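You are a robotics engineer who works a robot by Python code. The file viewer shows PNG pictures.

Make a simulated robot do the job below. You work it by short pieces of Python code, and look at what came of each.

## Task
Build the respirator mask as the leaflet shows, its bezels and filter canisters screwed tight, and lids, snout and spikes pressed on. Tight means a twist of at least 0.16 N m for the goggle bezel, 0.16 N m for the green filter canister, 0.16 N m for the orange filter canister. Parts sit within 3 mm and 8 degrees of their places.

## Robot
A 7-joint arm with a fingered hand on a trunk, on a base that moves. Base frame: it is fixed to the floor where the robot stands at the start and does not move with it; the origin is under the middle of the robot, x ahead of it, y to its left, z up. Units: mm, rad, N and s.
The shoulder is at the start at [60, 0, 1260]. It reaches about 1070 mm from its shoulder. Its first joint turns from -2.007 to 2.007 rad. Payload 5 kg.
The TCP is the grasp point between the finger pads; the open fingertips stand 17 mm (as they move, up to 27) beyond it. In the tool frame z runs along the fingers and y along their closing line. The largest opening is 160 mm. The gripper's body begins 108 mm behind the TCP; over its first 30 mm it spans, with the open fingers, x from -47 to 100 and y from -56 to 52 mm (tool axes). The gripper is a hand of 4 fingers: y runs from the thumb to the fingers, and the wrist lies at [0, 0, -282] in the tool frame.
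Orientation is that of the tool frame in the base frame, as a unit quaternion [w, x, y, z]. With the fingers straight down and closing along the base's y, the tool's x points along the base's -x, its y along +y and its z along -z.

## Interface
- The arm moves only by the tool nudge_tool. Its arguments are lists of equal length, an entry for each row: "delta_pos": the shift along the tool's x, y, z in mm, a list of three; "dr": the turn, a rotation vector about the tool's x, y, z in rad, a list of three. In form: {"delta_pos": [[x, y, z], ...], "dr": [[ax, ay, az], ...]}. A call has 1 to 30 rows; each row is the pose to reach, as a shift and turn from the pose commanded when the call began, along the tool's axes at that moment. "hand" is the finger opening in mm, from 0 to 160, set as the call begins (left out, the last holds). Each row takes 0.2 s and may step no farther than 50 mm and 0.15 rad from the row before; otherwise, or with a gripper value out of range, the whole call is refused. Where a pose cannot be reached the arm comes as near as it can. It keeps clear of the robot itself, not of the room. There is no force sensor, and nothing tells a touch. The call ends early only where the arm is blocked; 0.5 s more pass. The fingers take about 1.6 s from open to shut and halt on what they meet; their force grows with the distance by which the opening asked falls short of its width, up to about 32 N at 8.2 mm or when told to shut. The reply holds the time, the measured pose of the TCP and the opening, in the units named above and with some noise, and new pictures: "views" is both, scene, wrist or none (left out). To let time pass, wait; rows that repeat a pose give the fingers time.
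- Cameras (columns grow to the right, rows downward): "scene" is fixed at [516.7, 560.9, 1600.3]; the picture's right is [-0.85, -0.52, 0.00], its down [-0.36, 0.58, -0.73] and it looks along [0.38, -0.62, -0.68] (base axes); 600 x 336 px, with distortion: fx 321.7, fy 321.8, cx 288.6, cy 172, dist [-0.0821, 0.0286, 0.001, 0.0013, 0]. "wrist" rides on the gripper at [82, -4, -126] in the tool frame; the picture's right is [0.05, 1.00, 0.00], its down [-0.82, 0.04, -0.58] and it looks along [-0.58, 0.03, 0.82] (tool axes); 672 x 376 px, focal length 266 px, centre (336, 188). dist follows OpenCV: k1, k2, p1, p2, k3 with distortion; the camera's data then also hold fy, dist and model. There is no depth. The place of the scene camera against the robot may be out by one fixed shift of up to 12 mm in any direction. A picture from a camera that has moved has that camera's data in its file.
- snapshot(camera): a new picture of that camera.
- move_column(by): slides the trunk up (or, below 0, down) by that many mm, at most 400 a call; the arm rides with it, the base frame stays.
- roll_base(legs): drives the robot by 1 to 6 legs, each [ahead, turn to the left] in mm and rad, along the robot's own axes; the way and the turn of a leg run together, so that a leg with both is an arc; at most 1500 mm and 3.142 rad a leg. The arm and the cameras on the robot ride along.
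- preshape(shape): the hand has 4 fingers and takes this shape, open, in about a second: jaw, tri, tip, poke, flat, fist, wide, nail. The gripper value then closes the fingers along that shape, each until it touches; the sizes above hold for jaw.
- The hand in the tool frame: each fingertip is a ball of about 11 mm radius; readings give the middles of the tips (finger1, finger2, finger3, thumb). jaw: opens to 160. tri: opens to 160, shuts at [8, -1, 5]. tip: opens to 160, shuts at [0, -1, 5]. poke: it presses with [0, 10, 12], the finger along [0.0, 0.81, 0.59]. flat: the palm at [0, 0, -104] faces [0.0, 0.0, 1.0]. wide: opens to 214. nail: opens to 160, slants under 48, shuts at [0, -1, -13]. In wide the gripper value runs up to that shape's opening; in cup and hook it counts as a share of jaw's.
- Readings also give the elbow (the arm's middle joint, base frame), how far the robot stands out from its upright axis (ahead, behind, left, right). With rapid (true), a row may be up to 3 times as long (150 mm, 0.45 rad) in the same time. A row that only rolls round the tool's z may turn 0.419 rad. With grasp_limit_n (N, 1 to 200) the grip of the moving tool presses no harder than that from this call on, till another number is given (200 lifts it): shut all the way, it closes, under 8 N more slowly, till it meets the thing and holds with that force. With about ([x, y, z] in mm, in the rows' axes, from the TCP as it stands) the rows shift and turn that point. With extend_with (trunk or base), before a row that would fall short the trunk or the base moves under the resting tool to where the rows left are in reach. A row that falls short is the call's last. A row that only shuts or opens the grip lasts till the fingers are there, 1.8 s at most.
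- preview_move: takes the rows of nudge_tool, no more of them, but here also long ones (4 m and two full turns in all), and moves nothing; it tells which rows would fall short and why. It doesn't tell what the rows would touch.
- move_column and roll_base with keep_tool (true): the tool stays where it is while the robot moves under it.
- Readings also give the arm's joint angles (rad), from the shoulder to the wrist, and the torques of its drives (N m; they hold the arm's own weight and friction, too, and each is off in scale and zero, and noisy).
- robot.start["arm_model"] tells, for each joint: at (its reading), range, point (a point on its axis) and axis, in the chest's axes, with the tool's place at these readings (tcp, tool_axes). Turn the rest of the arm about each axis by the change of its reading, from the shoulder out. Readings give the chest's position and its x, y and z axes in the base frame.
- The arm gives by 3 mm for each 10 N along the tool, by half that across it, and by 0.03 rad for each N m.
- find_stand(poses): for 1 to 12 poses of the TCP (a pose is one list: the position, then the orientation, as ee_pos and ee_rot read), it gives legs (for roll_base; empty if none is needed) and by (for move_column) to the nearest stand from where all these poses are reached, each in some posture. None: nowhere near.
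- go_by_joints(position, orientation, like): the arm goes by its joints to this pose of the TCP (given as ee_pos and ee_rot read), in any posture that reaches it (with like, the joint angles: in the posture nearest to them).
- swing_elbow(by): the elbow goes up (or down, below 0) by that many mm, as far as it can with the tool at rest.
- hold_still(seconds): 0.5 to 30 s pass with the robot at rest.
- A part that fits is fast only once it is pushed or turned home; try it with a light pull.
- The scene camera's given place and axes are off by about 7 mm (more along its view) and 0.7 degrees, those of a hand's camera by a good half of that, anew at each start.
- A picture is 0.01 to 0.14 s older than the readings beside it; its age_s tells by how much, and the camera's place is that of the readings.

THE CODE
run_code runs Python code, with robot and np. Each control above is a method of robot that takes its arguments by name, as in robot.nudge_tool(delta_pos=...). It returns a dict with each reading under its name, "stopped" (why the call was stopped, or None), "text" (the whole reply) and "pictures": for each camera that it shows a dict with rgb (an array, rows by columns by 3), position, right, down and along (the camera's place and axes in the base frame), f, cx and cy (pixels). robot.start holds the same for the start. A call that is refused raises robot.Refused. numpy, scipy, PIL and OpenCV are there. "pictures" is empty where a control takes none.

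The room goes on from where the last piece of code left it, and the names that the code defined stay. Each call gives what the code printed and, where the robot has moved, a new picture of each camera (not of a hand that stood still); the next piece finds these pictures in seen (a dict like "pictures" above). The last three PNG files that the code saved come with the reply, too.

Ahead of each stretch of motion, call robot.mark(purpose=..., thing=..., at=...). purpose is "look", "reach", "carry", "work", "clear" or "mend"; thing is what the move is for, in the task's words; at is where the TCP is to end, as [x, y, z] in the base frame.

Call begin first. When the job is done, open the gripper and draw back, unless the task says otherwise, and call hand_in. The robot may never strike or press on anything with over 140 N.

Request:
begin()

```text
The code runs in /workdir/runs/start0.
t: 0.0
ee_pos: [388.4, -338.5, 1208.2]
ee_rot: [0.0, 0.0, 1.0, 0.0]
grip_width: 160.0
shape: jaw
fingertips: [[29.9, 90.6, 7.6], [0.3, 90.2, 7.1], [-29.4, 90.2, 7.4], [0.0, -91.7, 4.6]]
joint angles: [1.517, 0.23, 0.813, 1.878, -0.553, 1.307, -2.569]
joint torques: [-0.43, -14.98, 1.47, -11.62, -0.03, 0.09, -0.01]
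elbow: [93.7, -111.2, 1627.6]
trunk travel left (down, up): [-869.0, 121.0]
robot x, y, heading: [-1.1, 1.7, -0.002]
stands out: [455.0, 302.0, 345.0, 446.0]
chest position: [-0.4, -0.4, 1259.8]
chest axes: [[1.0, 0.0, 0.0], [0.0, 1.0, 0.0], [0.0, 0.0, 1.0]]
at 0 s; pictures: scene, wrist
```

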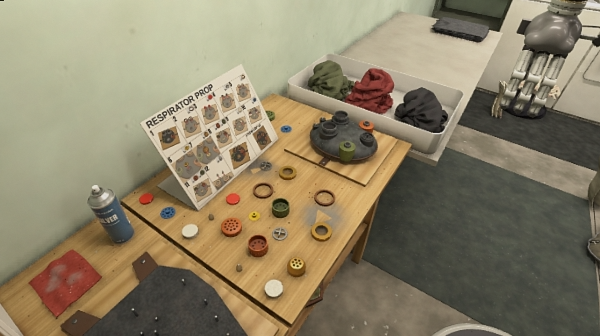

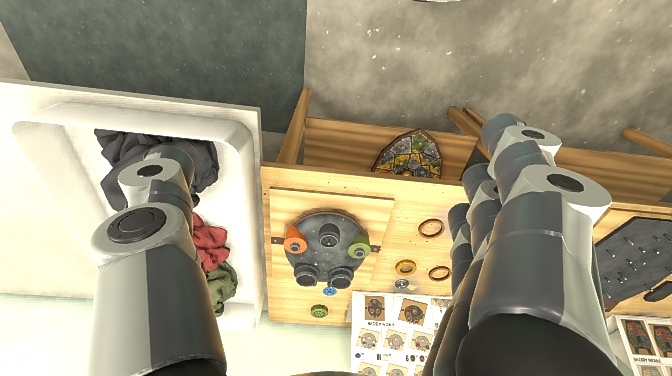

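```python
from PIL import Image
import cv2, json
print(robot.start.keys())
for k,v in robot.start.items():
    if k not in('pictures',): print(k, v if k!='text' else '')
for c,p in robot.start['pictures'].items():
    print(c,{k:(v if k!='rgb' else v.shape) for k,v in p.items()})
def save(img,name,box=None,s=3):
    im=Image.fromarray(img)
    if box: im=im.crop(box)
    im=im.resize((int(im.width*s),int(im.height*s)),Image.LANCZOS); im.save(name)
P=robot.start['pictures']
save(P['scene']['rgb'],'a.png',(120,50,420,320),4.5)
save(P['wrist']['rgb'],'b.png',(240,170,500,376),5)
```

```text
dict_keys(['stopped', 'text', 't', 'ee_pos', 'ee_rot', 'grip_width', 'shape', 'fingertips', 'joint angles', 'joint torques', 'elbow', 'trunk travel left (down, up)', 'robot x, y, heading', 'stands out', 'chest position', 'chest axes', 'pictures', 'arm_model'])
stopped None
text 
t 0.0
ee_pos [388.4, -338.5, 1208.2]
ee_rot [0.0, 0.0, 1.0, 0.0]
grip_width 160.0
shape jaw
fingertips [[29.9, 90.6, 7.6], [0.3, 90.2, 7.1], [-29.4, 90.2, 7.4], [0.0, -91.7, 4.6]]
joint angles [1.517, 0.23, 0.813, 1.878, -0.553, 1.307, -2.569]
joint torques [-0.43, -14.98, 1.47, -11.62, -0.03, 0.09, -0.01]
elbow [93.7, -111.2, 1627.6]
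trunk travel left (down, up) [-869.0, 121.0]
robot x, y, heading [-1.1, 1.7, -0.002]
stands out [455.0, 302.0, 345.0, 446.0]
chest position [-0.4, -0.4, 1259.8]
chest axes [[1.0, 0.0, 0.0], [0.0, 1.0, 0.0], [0.0, 0.0, 1.0]]
arm_model {'at': [1.51634, 0.23126, 0.81245, 1.87832, -0.55344, 1.30778, -2.5693], 'range': [[-1.95477, 1.95477], [-0.31416, 2.70526], [-2.56563, 2.56563], [0.03491, 2.56563], [-2.86234, 2.86234], [-2.86234, 2.86234], [-3.00197, 3.00197]], 'point': [[60.0, 0.1, -99.9], [60.0, 0.1, 0.1], [61.4, -26.5, 113.0], [94.9, -113.3, 370.4], [195.3, -196.2, 349.3], [388.3, -337.9, 230.4], [388.3, -337.9, 160.4]], 'axis': [[0.0, 0.0, -1.0], [0.9985, 0.0544, 0.0], [0.0125, -0.2288, 0.9734], [0.6482, 0.7431, 0.1664], [0.7219, -0.5301, -0.4448], [0.7282, 0.4682, -0.5005], [-0.0001, -0.0006, -1.0]], 'slides': [False, False, False, False, False, False, False], 'tcp': [388.2, -338.1, -51.4], 'tool_axes': [[-1.0, 0.0007, 0.0001], [0.0007, 1.0, -0.0006], [-0.0001, -0.0006, -1.0]]}
scene {'position': array([ 516.7,  560.9, 1600.3]), 'right': array([-0.8526, -0.5226,  0.    ]), 'down': array([-0.3555,  0.5799, -0.7331]), 'along': array([ 0.3831, -0.625 , -0.6802]), 'f': 321.7, 'cx': 288.6, 'cy': 172.0, 'fy': 321.8, 'dist': array([-0.0821,  0.0286,  0.001 ,  0.0013,  0.    ]), 'model': 'radial', 'age_s': 0.035, 'rgb': (336, 600, 3)}
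wrist {'position': array([ 307.9, -341.1, 1333.4]), 'right': array([-0.0507,  0.9987, -0.001 ]), 'down': array([0.8155, 0.042 , 0.5773]), 'along': array([ 0.5765,  0.0284, -0.8166]), 'f': 265.7, 'cx': 336.0, 'cy': 188.0, 'age_s': 0.029, 'rgb': (376, 672, 3)}
at 0 s; pictures: a.png, b.png
```

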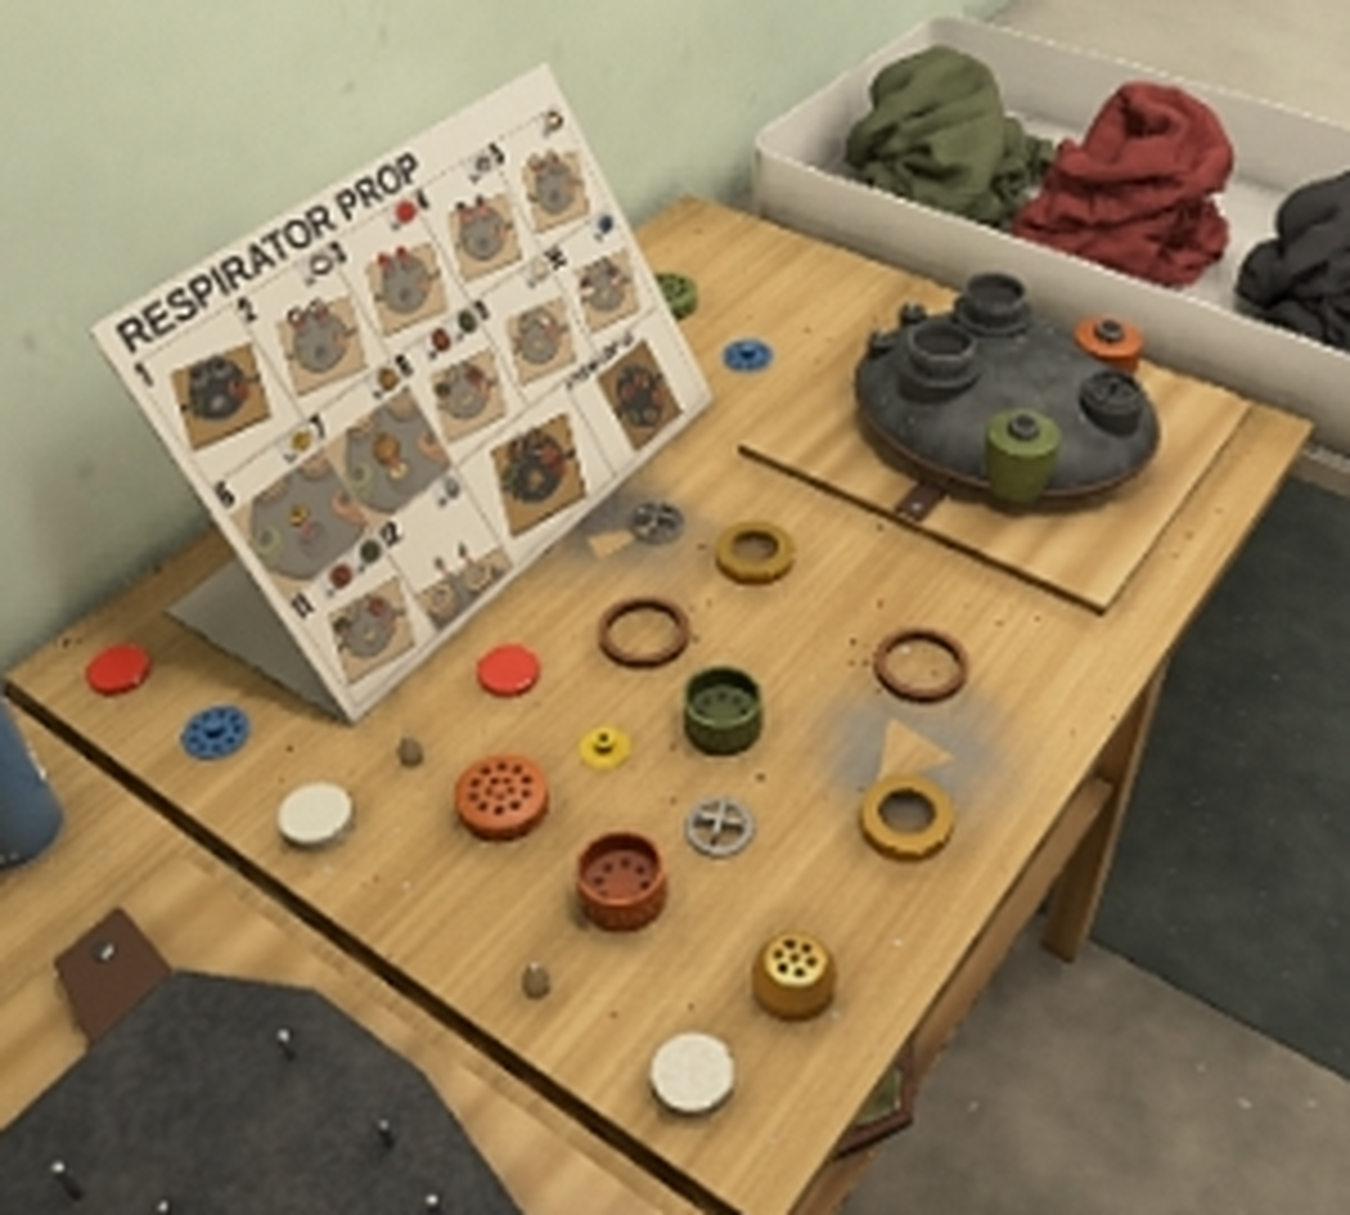

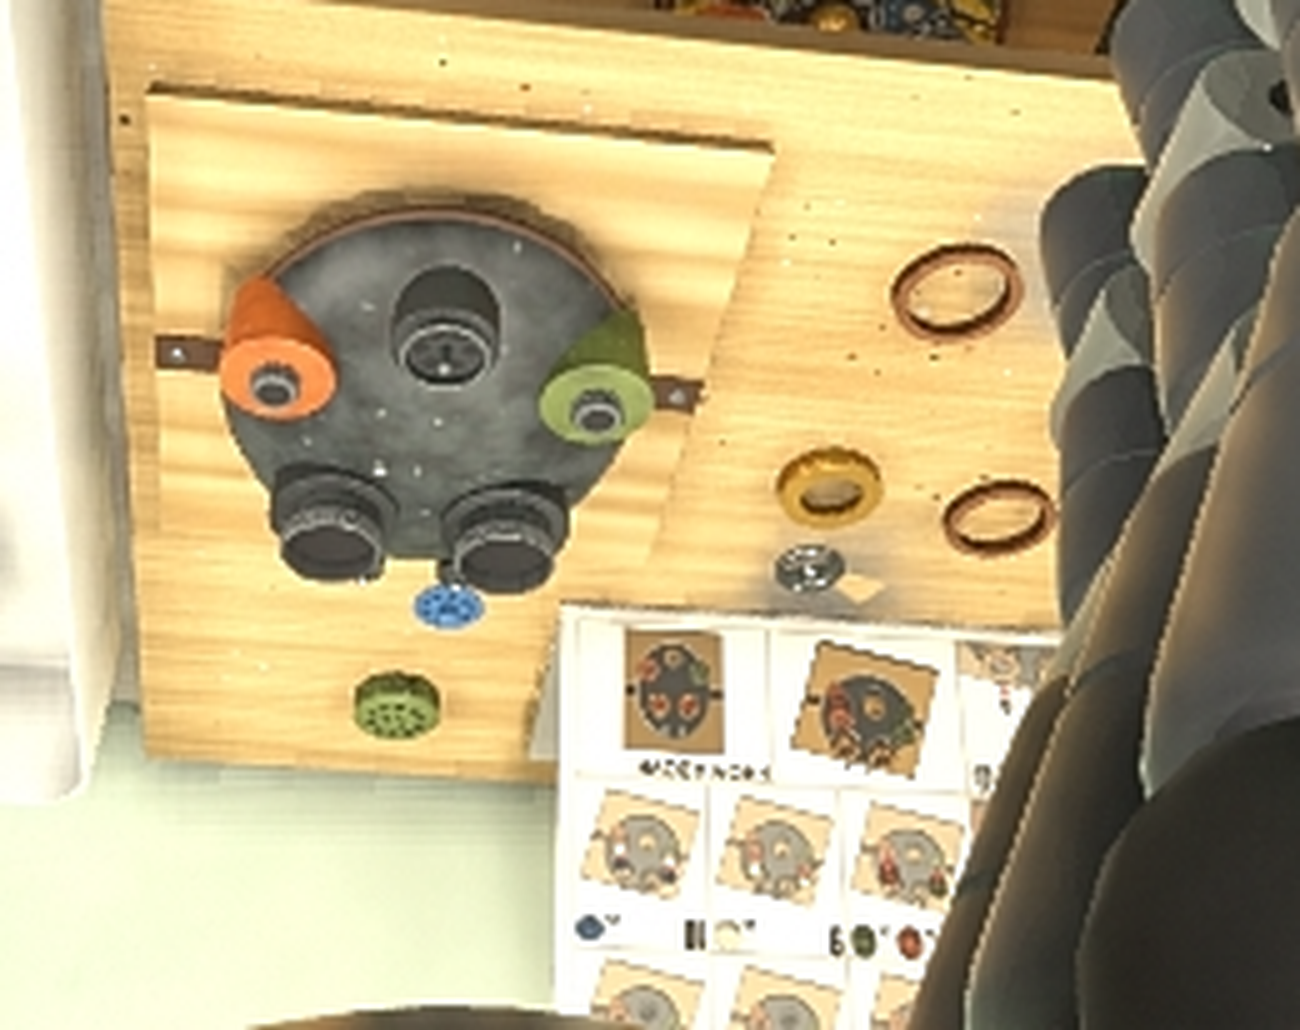

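```python
from scipy.spatial.transform import Rotation as Rot
def ray(p,u,v):
    if 'dist' in p and p['dist'] is not None:
        K=np.array([[p['f'],0,p['cx']],[0,p.get('fy',p['f']),p['cy']],[0,0,1]])
        x,y=cv2.undistortPoints(np.array([[[u,v]]],float),K,np.array(p['dist'],float)).ravel()
    else: x,y=(u-p['cx'])/p['f'],(v-p['cy'])/p['f']
    d=np.array(p['right'])*x+np.array(p['down'])*y+np.array(p['along'])
    return np.array(p['position'],float),d/np.linalg.norm(d)
def proj(p,X):
    X=np.atleast_2d(np.array(X,float))-p['position']
    c=np.stack([X@p['right'],X@p['down'],X@p['along']],1)
    x=c[:,0]/c[:,2];y=c[:,1]/c[:,2]
    if 'dist' in p and p['dist'] is not None:
        k1,k2,p1,p2,k3=p['dist'];r=x*x+y*y;g=1+k1*r+k2*r*r+k3*r**3
        x,y=x*g+2*p1*x*y+p2*(r+2*x*x),y*g+p1*(r+2*y*y)+2*p2*x*y
    return np.stack([x*p['f']+p['cx'],y*p.get('fy',p['f'])+p['cy']],1)
def onz(p,u,v,z):
    o,d=ray(p,u,v);return o+d*(z-o[2])/d[2]
def tri(obs):
    A=np.zeros((3,3));b=np.zeros(3);rs=[ray(*o) for o in obs]
    for o,d in rs:
        M=np.eye(3)-np.outer(d,d);A+=M;b+=M@o
    X=np.linalg.solve(A,b)
    return X,[round(float(np.linalg.norm(np.cross(X-o,d))),1) for o,d in rs]
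def avg(cam,n=6):
    ps=[robot.snapshot(camera=cam)['pictures'][cam] for i in range(n)]
    q=dict(ps[0]);q['rgb']=np.mean([p['rgb'] for p in ps],0).round().astype(np.uint8)
    for k in('position','right','down','along'): q[k]=np.mean([p[k] for p in ps],0)
    q['all']=ps
    return q
S0=avg('scene',10);W0=avg('wrist',6)
print([p['position'] for p in W0['all']],[p['along'] for p in W0['all']])
s=lambda x,y:(S0,120+x/4.5-.5,50+y/4.5-.5)
w=lambda x,y:(W0,240+x/5-.5,170+y/5-.5)
np.set_printoptions(precision=2,suppress=True,linewidth=150)
for n,a,b in [('blue',(748,355),(449,605)),('ringA',(921,664),(957,291)),('ringB',(644,632),(1000,518)),('bezel',(755,548),(829,488)),('grille',(657,522),(809,568)),('orange stud',(1110,328),(274,387)),('green stud',(1024,424),(597,413)),('boardcorner',(1103,608),(773,148)),('eyeL',(940,340),(505,560)),('eyeR',(994,290),(330,548)),('nose',(1112,388),(445,357)),('tablecorner',(692,197),(146,752)),('leafBR',(712,398),(562,604))]:
    print(n,*tri([s(*a),w(*b)]))
save(S0['rgb'],'a.png',(135,60,285,215),9)
```

```text
[array([ 307.9, -341.1, 1333.4]), array([ 307.9, -341.1, 1333.4]), array([ 307.9, -341.1, 1333.4]), array([ 307.9, -341.1, 1333.4]), array([ 307.9, -341.1, 1333.4]), array([ 307.9, -341.1, 1333.4])] [array([ 0.5765,  0.0284, -0.8166]), array([ 0.5765,  0.0284, -0.8166]), array([ 0.5765,  0.0284, -0.8166]), array([ 0.5765,  0.0284, -0.8166]), array([ 0.5765,  0.0284, -0.8166]), array([ 0.5765,  0.0284, -0.8166])]
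blue [1070.85 -329.77  843.76] [15.9, 15.9]
ringA [773.01 -81.4  848.08] [10.4, 10.4]
ringB [957.57  -6.55 844.63] [11.2, 11.2]
bezel [ 930.63 -115.81  851.02] [13.2, 13.2]
grille [1016.6  -108.75  842.9 ] [12.8, 12.8]
orange stud [ 778.4  -417.58  928.34] [14.3, 14.3]
green stud [ 788.4  -268.75  926.17] [12.8, 12.8]
boardcorner [ 682.12 -192.91  855.5 ] [10.8, 10.8]
eyeL [ 879.33 -306.61  944.06] [14.7, 14.7]
eyeR [ 873.01 -392.32  945.13] [14.8, 14.8]
nose [ 747.49 -339.94  932.05] [11.7, 11.7]
tablecorner [1273.74 -543.08  838.07] [18.0, 18.0]
leafBR [1062.35 -258.39  845.76] [15.5, 15.5]
at 0 s; pictures: a.png
```

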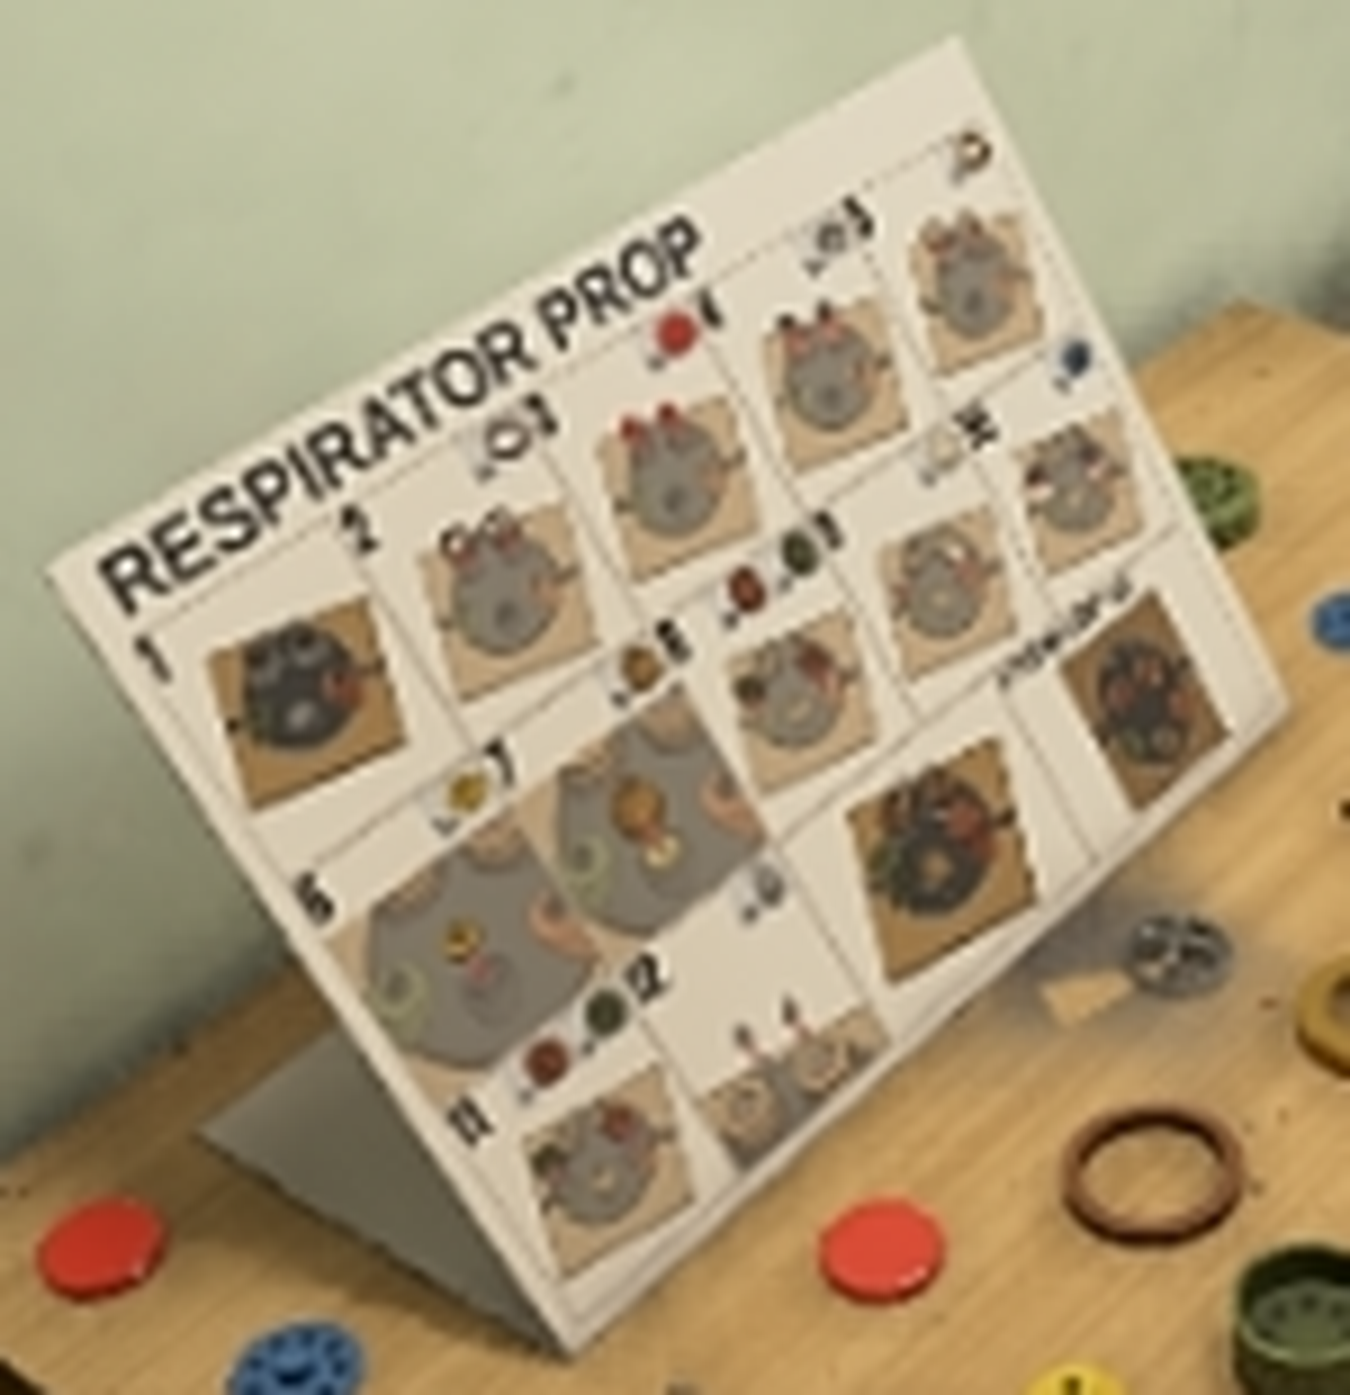

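```python
parts_px={'lensFar':(118,668),'blueL':(215,731),'padA':(316,812),'spikeA':(410,752),'lensNear':(509,669),'lidO':(501,790),'valve':(604,746),'canG':(723,712),'canO':(621,882),'grilleA':(720,826),'spikeB':(537,982),'padB':(692,1071),'snout':(794,975),'bezelA':(907,817),'ringA':(921,664),'ringB':(644,632),'bezelB':(755,548),'grilleB':(657,522),'blueR':(748,355),'lidG':(672,295),
'tableFR':(1311,426),'tableBR':(692,197),'tableBL':(6,678),'tableFL':(745,1210),'leafBL':(352,720),'leafBR':(712,398),'leafBack':(167,609)}
for n,a in parts_px.items():
    print(n,onz(*s(*a),845))
print(tri([s(546,64),(W0,352,376)]))
print(robot.start['text'])
print(robot.find_stand(poses=[[1150,-390,860,0,0,1,0],[780,-420,940,0,0,1,0],[780,250,860,0,0,1,0],[1150,300,860,0,0,1,0]]))
print(robot.find_stand(poses=[[960,0,860,0,0,1,0],[780,-420,940,0,0,1,0],[880,-390,950,0,0,1,0]]))
Image.fromarray(S0['rgb']).resize((1800,1008),Image.LANCZOS).save('a.png')
Image.fromarray(W0['rgb'][::-1,::-1]).resize((1680,940),Image.LANCZOS).save('b.png')
```

```text
lensFar [1271.31  212.65  845.  ]
blueL [1166.56  216.37  845.  ]
padA [1058.4   229.36  845.  ]
spikeA [1039.59  158.84  845.  ]
lensNear [1030.14   64.4   845.  ]
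lidO [967.21 151.42 845.  ]
valve [931.56  85.8  845.  ]
canG [879.64  18.6  845.  ]
canO [858.94 168.17 845.  ]
grilleA [829.74 100.29 845.  ]
spikeB [860.44 250.94 845.  ]
padB [752.63 249.76 845.  ]
snout [734.99 167.89 845.  ]
bezelA [731.18  31.66 845.  ]
ringA [784.12 -92.28 845.  ]
ringB [969.41 -15.57 845.  ]
bezelB [ 947.92 -133.85  845.  ]
grilleB [1029.28 -119.24  845.  ]
blueR [1087.78 -348.4   845.  ]
lidG [1201.73 -394.53  845.  ]
tableFR [ 623.13 -513.92  845.  ]
tableBR [1289.68 -561.38  845.  ]
tableBL [1333.86  262.97  845.  ]
tableFL [686.28 300.49 845.  ]
leafBL [1092.63  158.69  845.  ]
leafBR [1080.39 -277.45  845.  ]
leafBack [1287.11  152.31  845.  ]
(array([1208.95, -262.65, 1068.45]), [53.0, 53.0])
t: 0.0
ee_pos: [388.4, -338.5, 1208.2]
ee_rot: [0.0, 0.0, 1.0, 0.0]
grip_width: 160.0
shape: jaw
fingertips: [[29.9, 90.6, 7.6], [0.3, 90.2, 7.1], [-29.4, 90.2, 7.4], [0.0, -91.7, 4.6]]
joint angles: [1.517, 0.23, 0.813, 1.878, -0.553, 1.307, -2.569]
joint torques: [-0.43, -14.98, 1.47, -11.62, -0.03, 0.09, -0.01]
elbow: [93.7, -111.2, 1627.6]
trunk travel left (down, up): [-869.0, 121.0]
robot x, y, heading: [-1.1, 1.7, -0.002]
stands out: [455.0, 302.0, 345.0, 446.0]
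chest position: [-0.4, -0.4, 1259.8]
chest axes: [[1.0, 0.0, 0.0], [0.0, 1.0, 0.0], [0.0, 0.0, 1.0]]
{'stopped': None, 'text': 'legs: [[0.0, -0.124], [604.7, 0.0], [0.0, 0.124]]\nby: 0.0', 'legs': [[0.0, -0.124], [604.7, 0.0], [0.0, 0.124]], 'by': 0.0, 'pictures': {}}
{'stopped': None, 'text': 'legs: [[0.0, -0.244], [309.2, 0.0], [0.0, 0.244]]\nby: 0.0', 'legs': [[0.0, -0.244], [309.2, 0.0], [0.0, 0.244]], 'by': 0.0, 'pictures': {}}
at 0 s; pictures: scene, wrist, a.png, b.png
```

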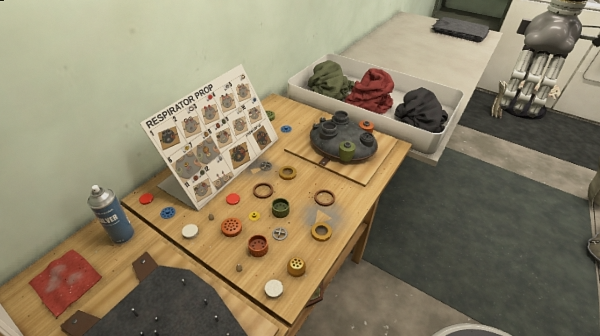

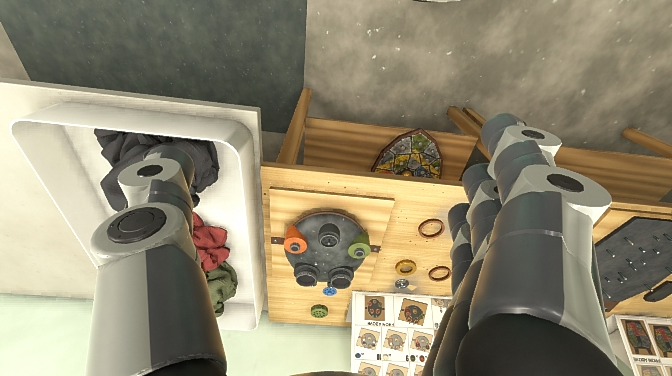

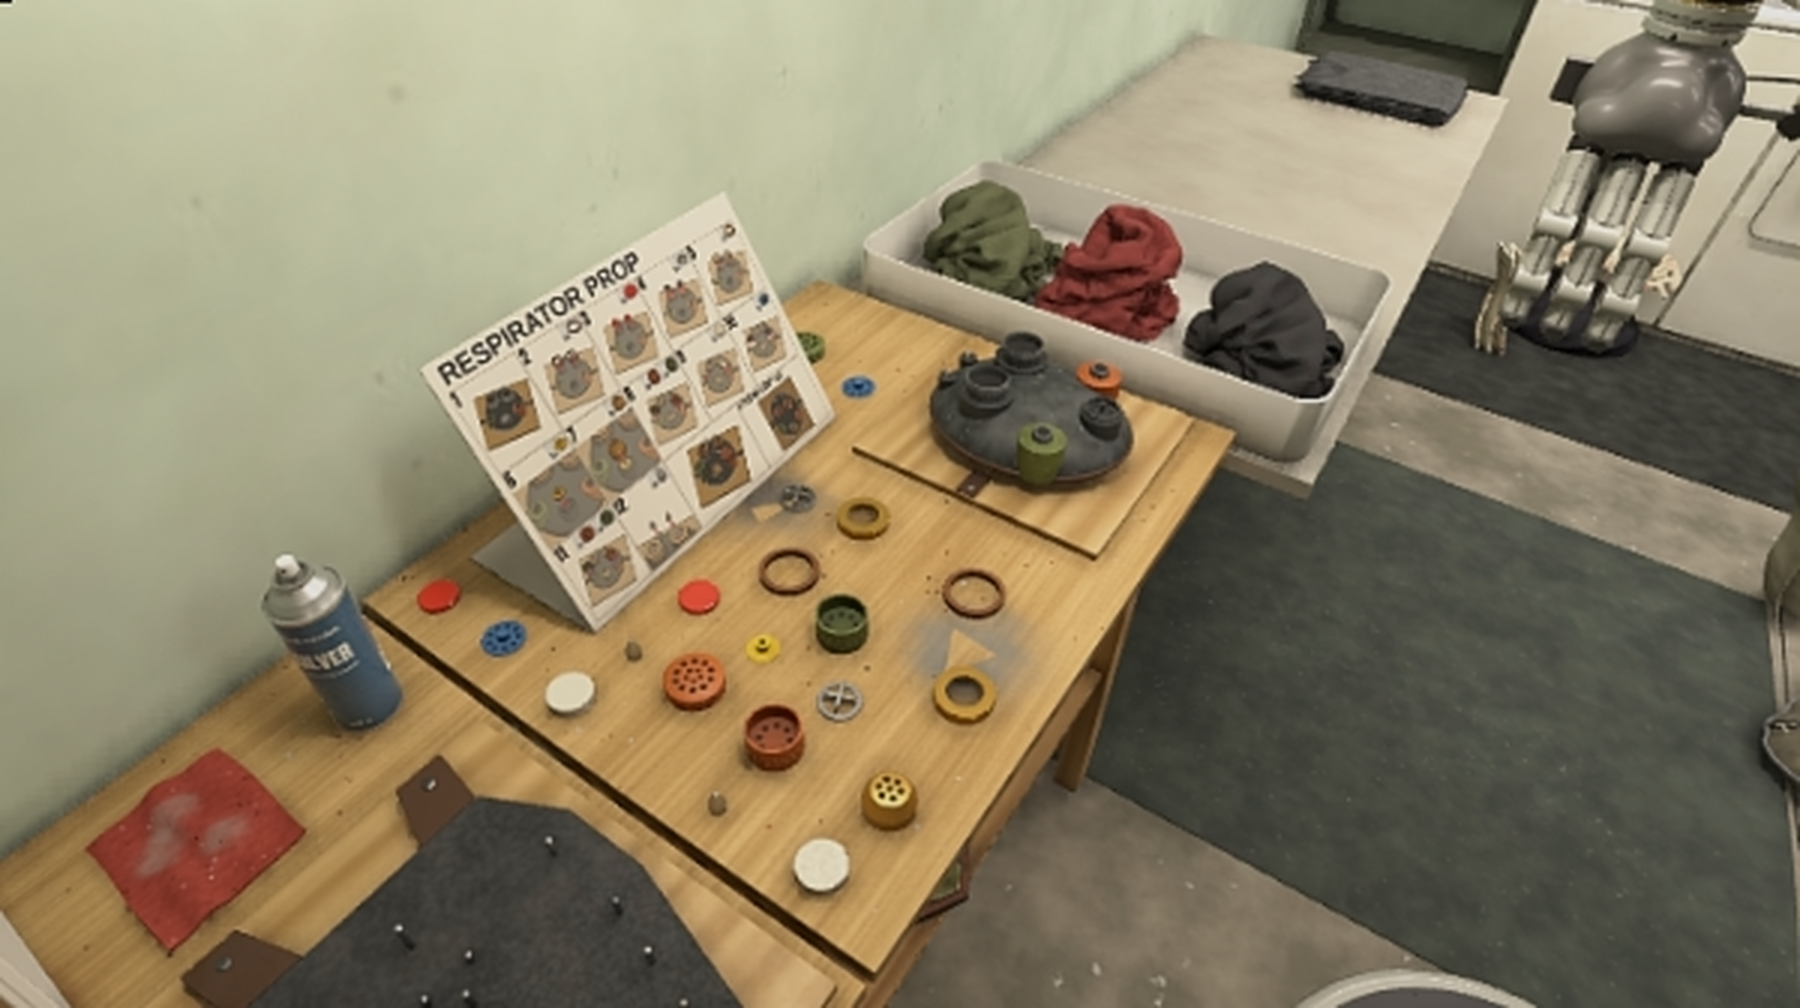

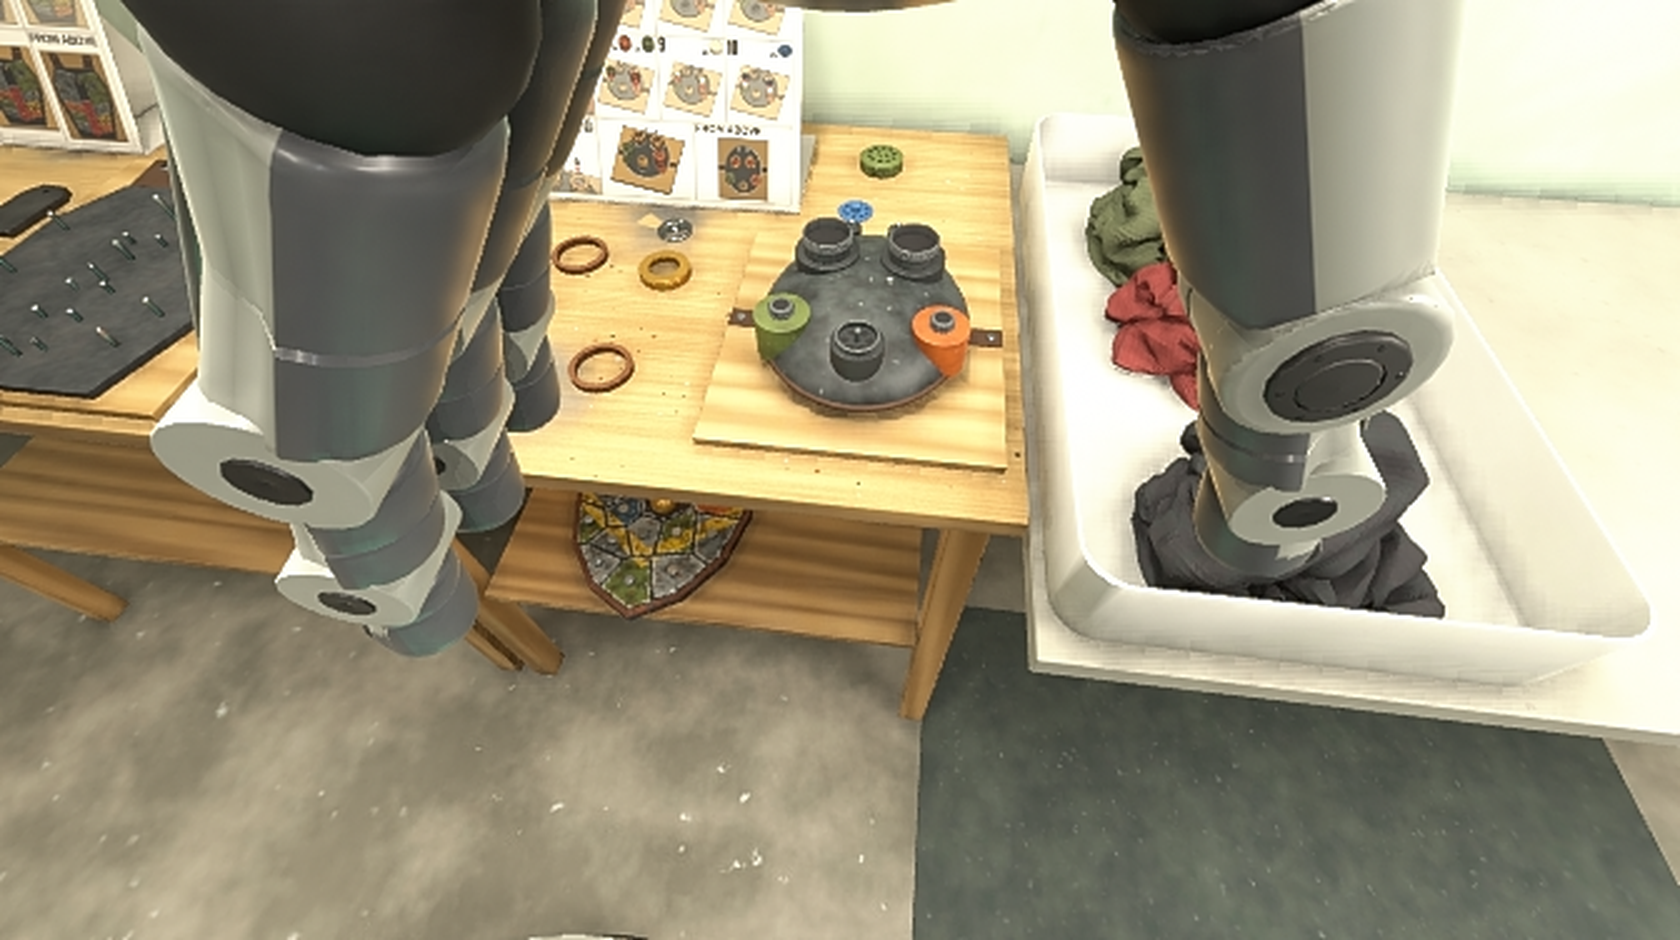

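```python
wb=lambda x,y:(W0,671-(x/2.5-.5),375-(y/2.5-.5))
for n,a,z in [('legR',(912,718),0),('legL',(553,672),0),('legL2',(515,668),0),('edgeR',(1028,525),840),('edgeM',(530,478),840),('edgeL',(20,412),840),('white table corner',(1033,668),740),('white2',(1670,738),740),('base',(600,937),250)]:
    print(n,onz(*wb(*a),z))
for z in (150,200,250,300): print(z,onz(*wb(915,645),z),onz(*wb(490,600),z))
print(onz(S0,1068/3,788/3,0))
AM=robot.start['arm_model']
def fk(q,chest=np.zeros(3),head=0):
    T=np.eye(4)
    pts=[]
    for i in range(7):
        a=np.array(AM['axis'][i]);a/=np.linalg.norm(a);p=np.array(AM['point'][i])
        pts.append((T@np.r_[p,1])[:3])
        R=Rot.from_rotvec(a*(q[i]-AM['at'][i])).as_matrix()
        M=np.eye(4);M[:3,:3]=R;M[:3,3]=p-R@p;T=T@M
    H=Rot.from_rotvec([0,0,head]).as_matrix()
    return H@(T@np.r_[AM['tcp'],1])[:3]+chest,H@T[:3,:3]@np.array(AM['tool_axes']).T,np.array(pts)@H.T+chest
print(fk(robot.start['joint angles'],np.array([0,0,1260])))
r=robot.snapshot(camera='wrist');print(r['text'],r.keys())
```

```text
legR [ 664.23 -466.93    0.  ]
legL [717.39 256.27   0.  ]
legL2 [721.51 335.61   0.  ]
edgeR [ 605.52 -489.2   840.  ]
edgeM [631.76 -46.88 840.  ]
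edgeL [682.63 469.76 840.  ]
white table corner [ 515.82 -506.77  740.  ]
white2 [  482.86 -1041.41   740.  ]
base [293.21 -24.42 250.  ]
150 [ 754.5  -459.95  150.  ] [801.93 350.81 150.  ]
200 [ 735.63 -454.93  200.  ] [781.06 321.57 200.  ]
250 [ 716.76 -449.91  250.  ] [760.19 292.34 250.  ]
300 [ 697.89 -444.89  300.  ] [739.31 263.1  300.  ]
[ 700.49 -466.88    0.  ]
(array([ 388.42, -338.38, 1209.2 ]), array([[-1.,  0.,  0.],
       [ 0.,  1., -0.],
       [-0., -0., -1.]]), array([[  60.  ,    0.1 , 1160.1 ],
       [  60.  ,    0.1 , 1260.1 ],
       [  61.37,  -26.36, 1373.03],
       [  94.81, -112.84, 1630.55],
       [ 195.21, -195.79, 1609.61],
       [ 388.23, -337.7 , 1491.  ],
       [ 388.31, -337.82, 1421.  ]]))
taken dict_keys(['stopped', 'text', 'taken', 'pictures'])
at 0 s; pictures: none, as the robot has not moved
```

```python
LOG=[];PICS=[]
def q2R(q): return Rot.from_quat([q[1],q[2],q[3],q[0]]).as_matrix()
def R2q(R):
    q=Rot.from_matrix(R).as_quat();return [float(q[3]),float(q[0]),float(q[1]),float(q[2])]
class St: pass
st=St()
def upd(r,show=True):
    st.r=r;st.p=np.array(r['ee_pos']);st.R=q2R(r['ee_rot']);st.q=np.array(r['joint angles']);st.w=r['grip_width']
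    LOG.append(r)
    if show: print('t',r['t'],'p',st.p,'rot',r['ee_rot'],'w',st.w,'stop',r['stopped'],'q',st.q)
    return r
robot.mark(purpose='reach',thing='first goggle gasket ring',at=[738,-338,1208])
r=upd(robot.roll_base(legs=[[350,0]]));print(r['text'])
r=upd(robot.preshape(shape='nail'));print(r['text'])
```

```text
t 2.1 p [ 737.2 -339.3 1208.2] rot [-0.001, 0.001, 1.0, -0.001] w 160.0 stop None q [ 1.51  0.23  0.81  1.88 -0.56  1.31 -2.57]
t: 2.1
ee_pos: [737.2, -339.3, 1208.2]
ee_rot: [-0.001, 0.001, 1.0, -0.001]
grip_width: 160.0
shape: jaw
fingertips: [[29.9, 90.6, 7.6], [0.3, 90.2, 7.1], [-29.4, 90.2, 7.4], [0.0, -91.7, 4.6]]
joint angles: [1.515, 0.232, 0.812, 1.878, -0.557, 1.311, -2.567]
joint torques: [0.15, -14.86, 1.11, -11.57, -0.02, 0.13, -0.02]
elbow: [443.8, -114.4, 1630.1]
trunk travel left (down, up): [-869.0, 121.0]
robot x, y, heading: [347.2, 0.0, -0.002]
stands out: [457.0, 302.0, 345.0, 446.0]
chest position: [347.8, -1.1, 1260.4]
chest axes: [[1.0, -0.0014, -0.0014], [0.0014, 1.0, 0.0001], [0.0014, -0.0001, 1.0]]
t 3.0 p [ 736.3 -337.3 1207.4] rot [0.0, 0.001, 1.0, -0.001] w 160.0 stop None q [ 1.52  0.23  0.81  1.88 -0.55  1.31 -2.57]
t: 3.0
ee_pos: [736.3, -337.3, 1207.4]
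ee_rot: [0.0, 0.001, 1.0, -0.001]
grip_width: 160.0
shape: nail
fingertips: [[30.5, 124.5, -14.0], [0.3, 90.2, 7.1], [-29.9, 123.5, -14.7], [0.1, -92.7, 3.7]]
joint angles: [1.517, 0.232, 0.813, 1.878, -0.553, 1.307, -2.569]
joint torques: [-0.7, -14.56, 1.43, -11.67, -0.06, 0.16, 0.02]
elbow: [444.0, -112.0, 1630.6]
trunk travel left (down, up): [-869.0, 121.0]
robot x, y, heading: [347.2, 0.0, -0.002]
stands out: [455.0, 302.0, 345.0, 447.0]
chest position: [348.9, -1.1, 1260.0]
chest axes: [[1.0, -0.0014, 0.0], [0.0014, 1.0, 0.0001], [0.0, -0.0001, 1.0]]
at 3 s; pictures: scene, wrist
```

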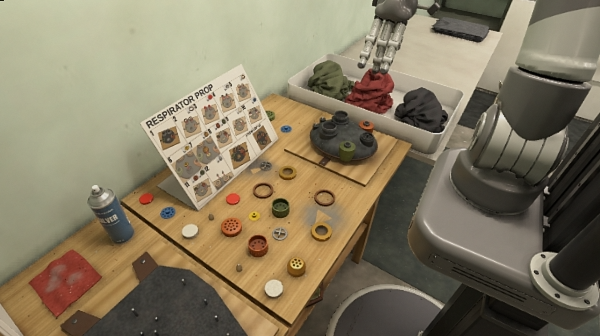

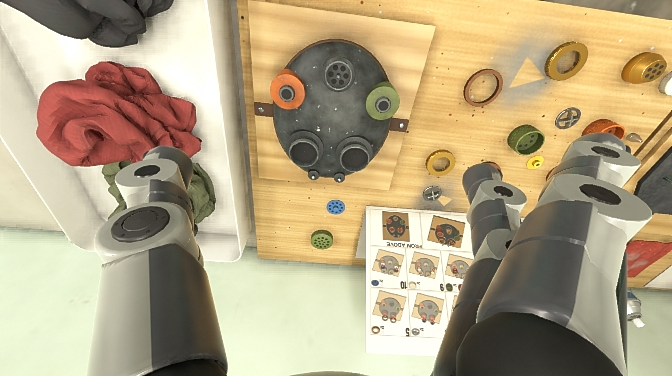

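```python
W1=avg('wrist',6)
for p in [seen['wrist']]+W1['all']:
    print(p['position'],p['along'].tolist(),p['right'].tolist(), st.R.T@(p['position']-st.p))
R_=q2R(robot.start['ee_rot'])
print(R_.T@(W0['position']-robot.start['ee_pos']))
def saver(p,name,box=None,s=3):
    im=Image.fromarray(p['rgb'])
    if box: im=im.crop(box)
    im.resize((int(im.width*s),int(im.height*s)),Image.BICUBIC).save(name)
saver(W1,'a.png',(240,20,420,200),7)
im=Image.fromarray(W1['rgb']).crop((355,195,485,365)).rotate(180);im.resize((130*7,170*7),Image.LANCZOS).save('b.png')
saver(W1,'c.png',(410,20,672,220),5)
```

```text
[ 653.7 -342.3 1333.4] [0.5772, 0.0279, -0.8161] [-0.0498, 0.9988, -0.0011] [  82.59   -5.42 -125.99]
[ 653.7 -342.3 1333.4] [0.5772, 0.0279, -0.8161] [-0.0498, 0.9988, -0.0011] [  82.59   -5.42 -125.99]
[ 653.7 -342.3 1333.4] [0.5772, 0.0279, -0.8161] [-0.0498, 0.9988, -0.0011] [  82.59   -5.42 -125.99]
[ 653.7 -342.3 1333.4] [0.5772, 0.0279, -0.8161] [-0.0498, 0.9988, -0.0011] [  82.59   -5.42 -125.99]
[ 653.7 -342.3 1333.4] [0.5772, 0.0279, -0.8161] [-0.0498, 0.9988, -0.0011] [  82.59   -5.42 -125.99]
[ 653.7 -342.3 1333.4] [0.5772, 0.0279, -0.8161] [-0.0498, 0.9988, -0.0011] [  82.59   -5.42 -125.99]
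[ 653.7 -342.3 1333.4] [0.5772, 0.0279, -0.8161] [-0.0498, 0.9988, -0.0011] [  82.59   -5.42 -125.99]
[  80.5   -2.6 -125.2]
at 3 s; pictures: a.png, b.png, c.png
```

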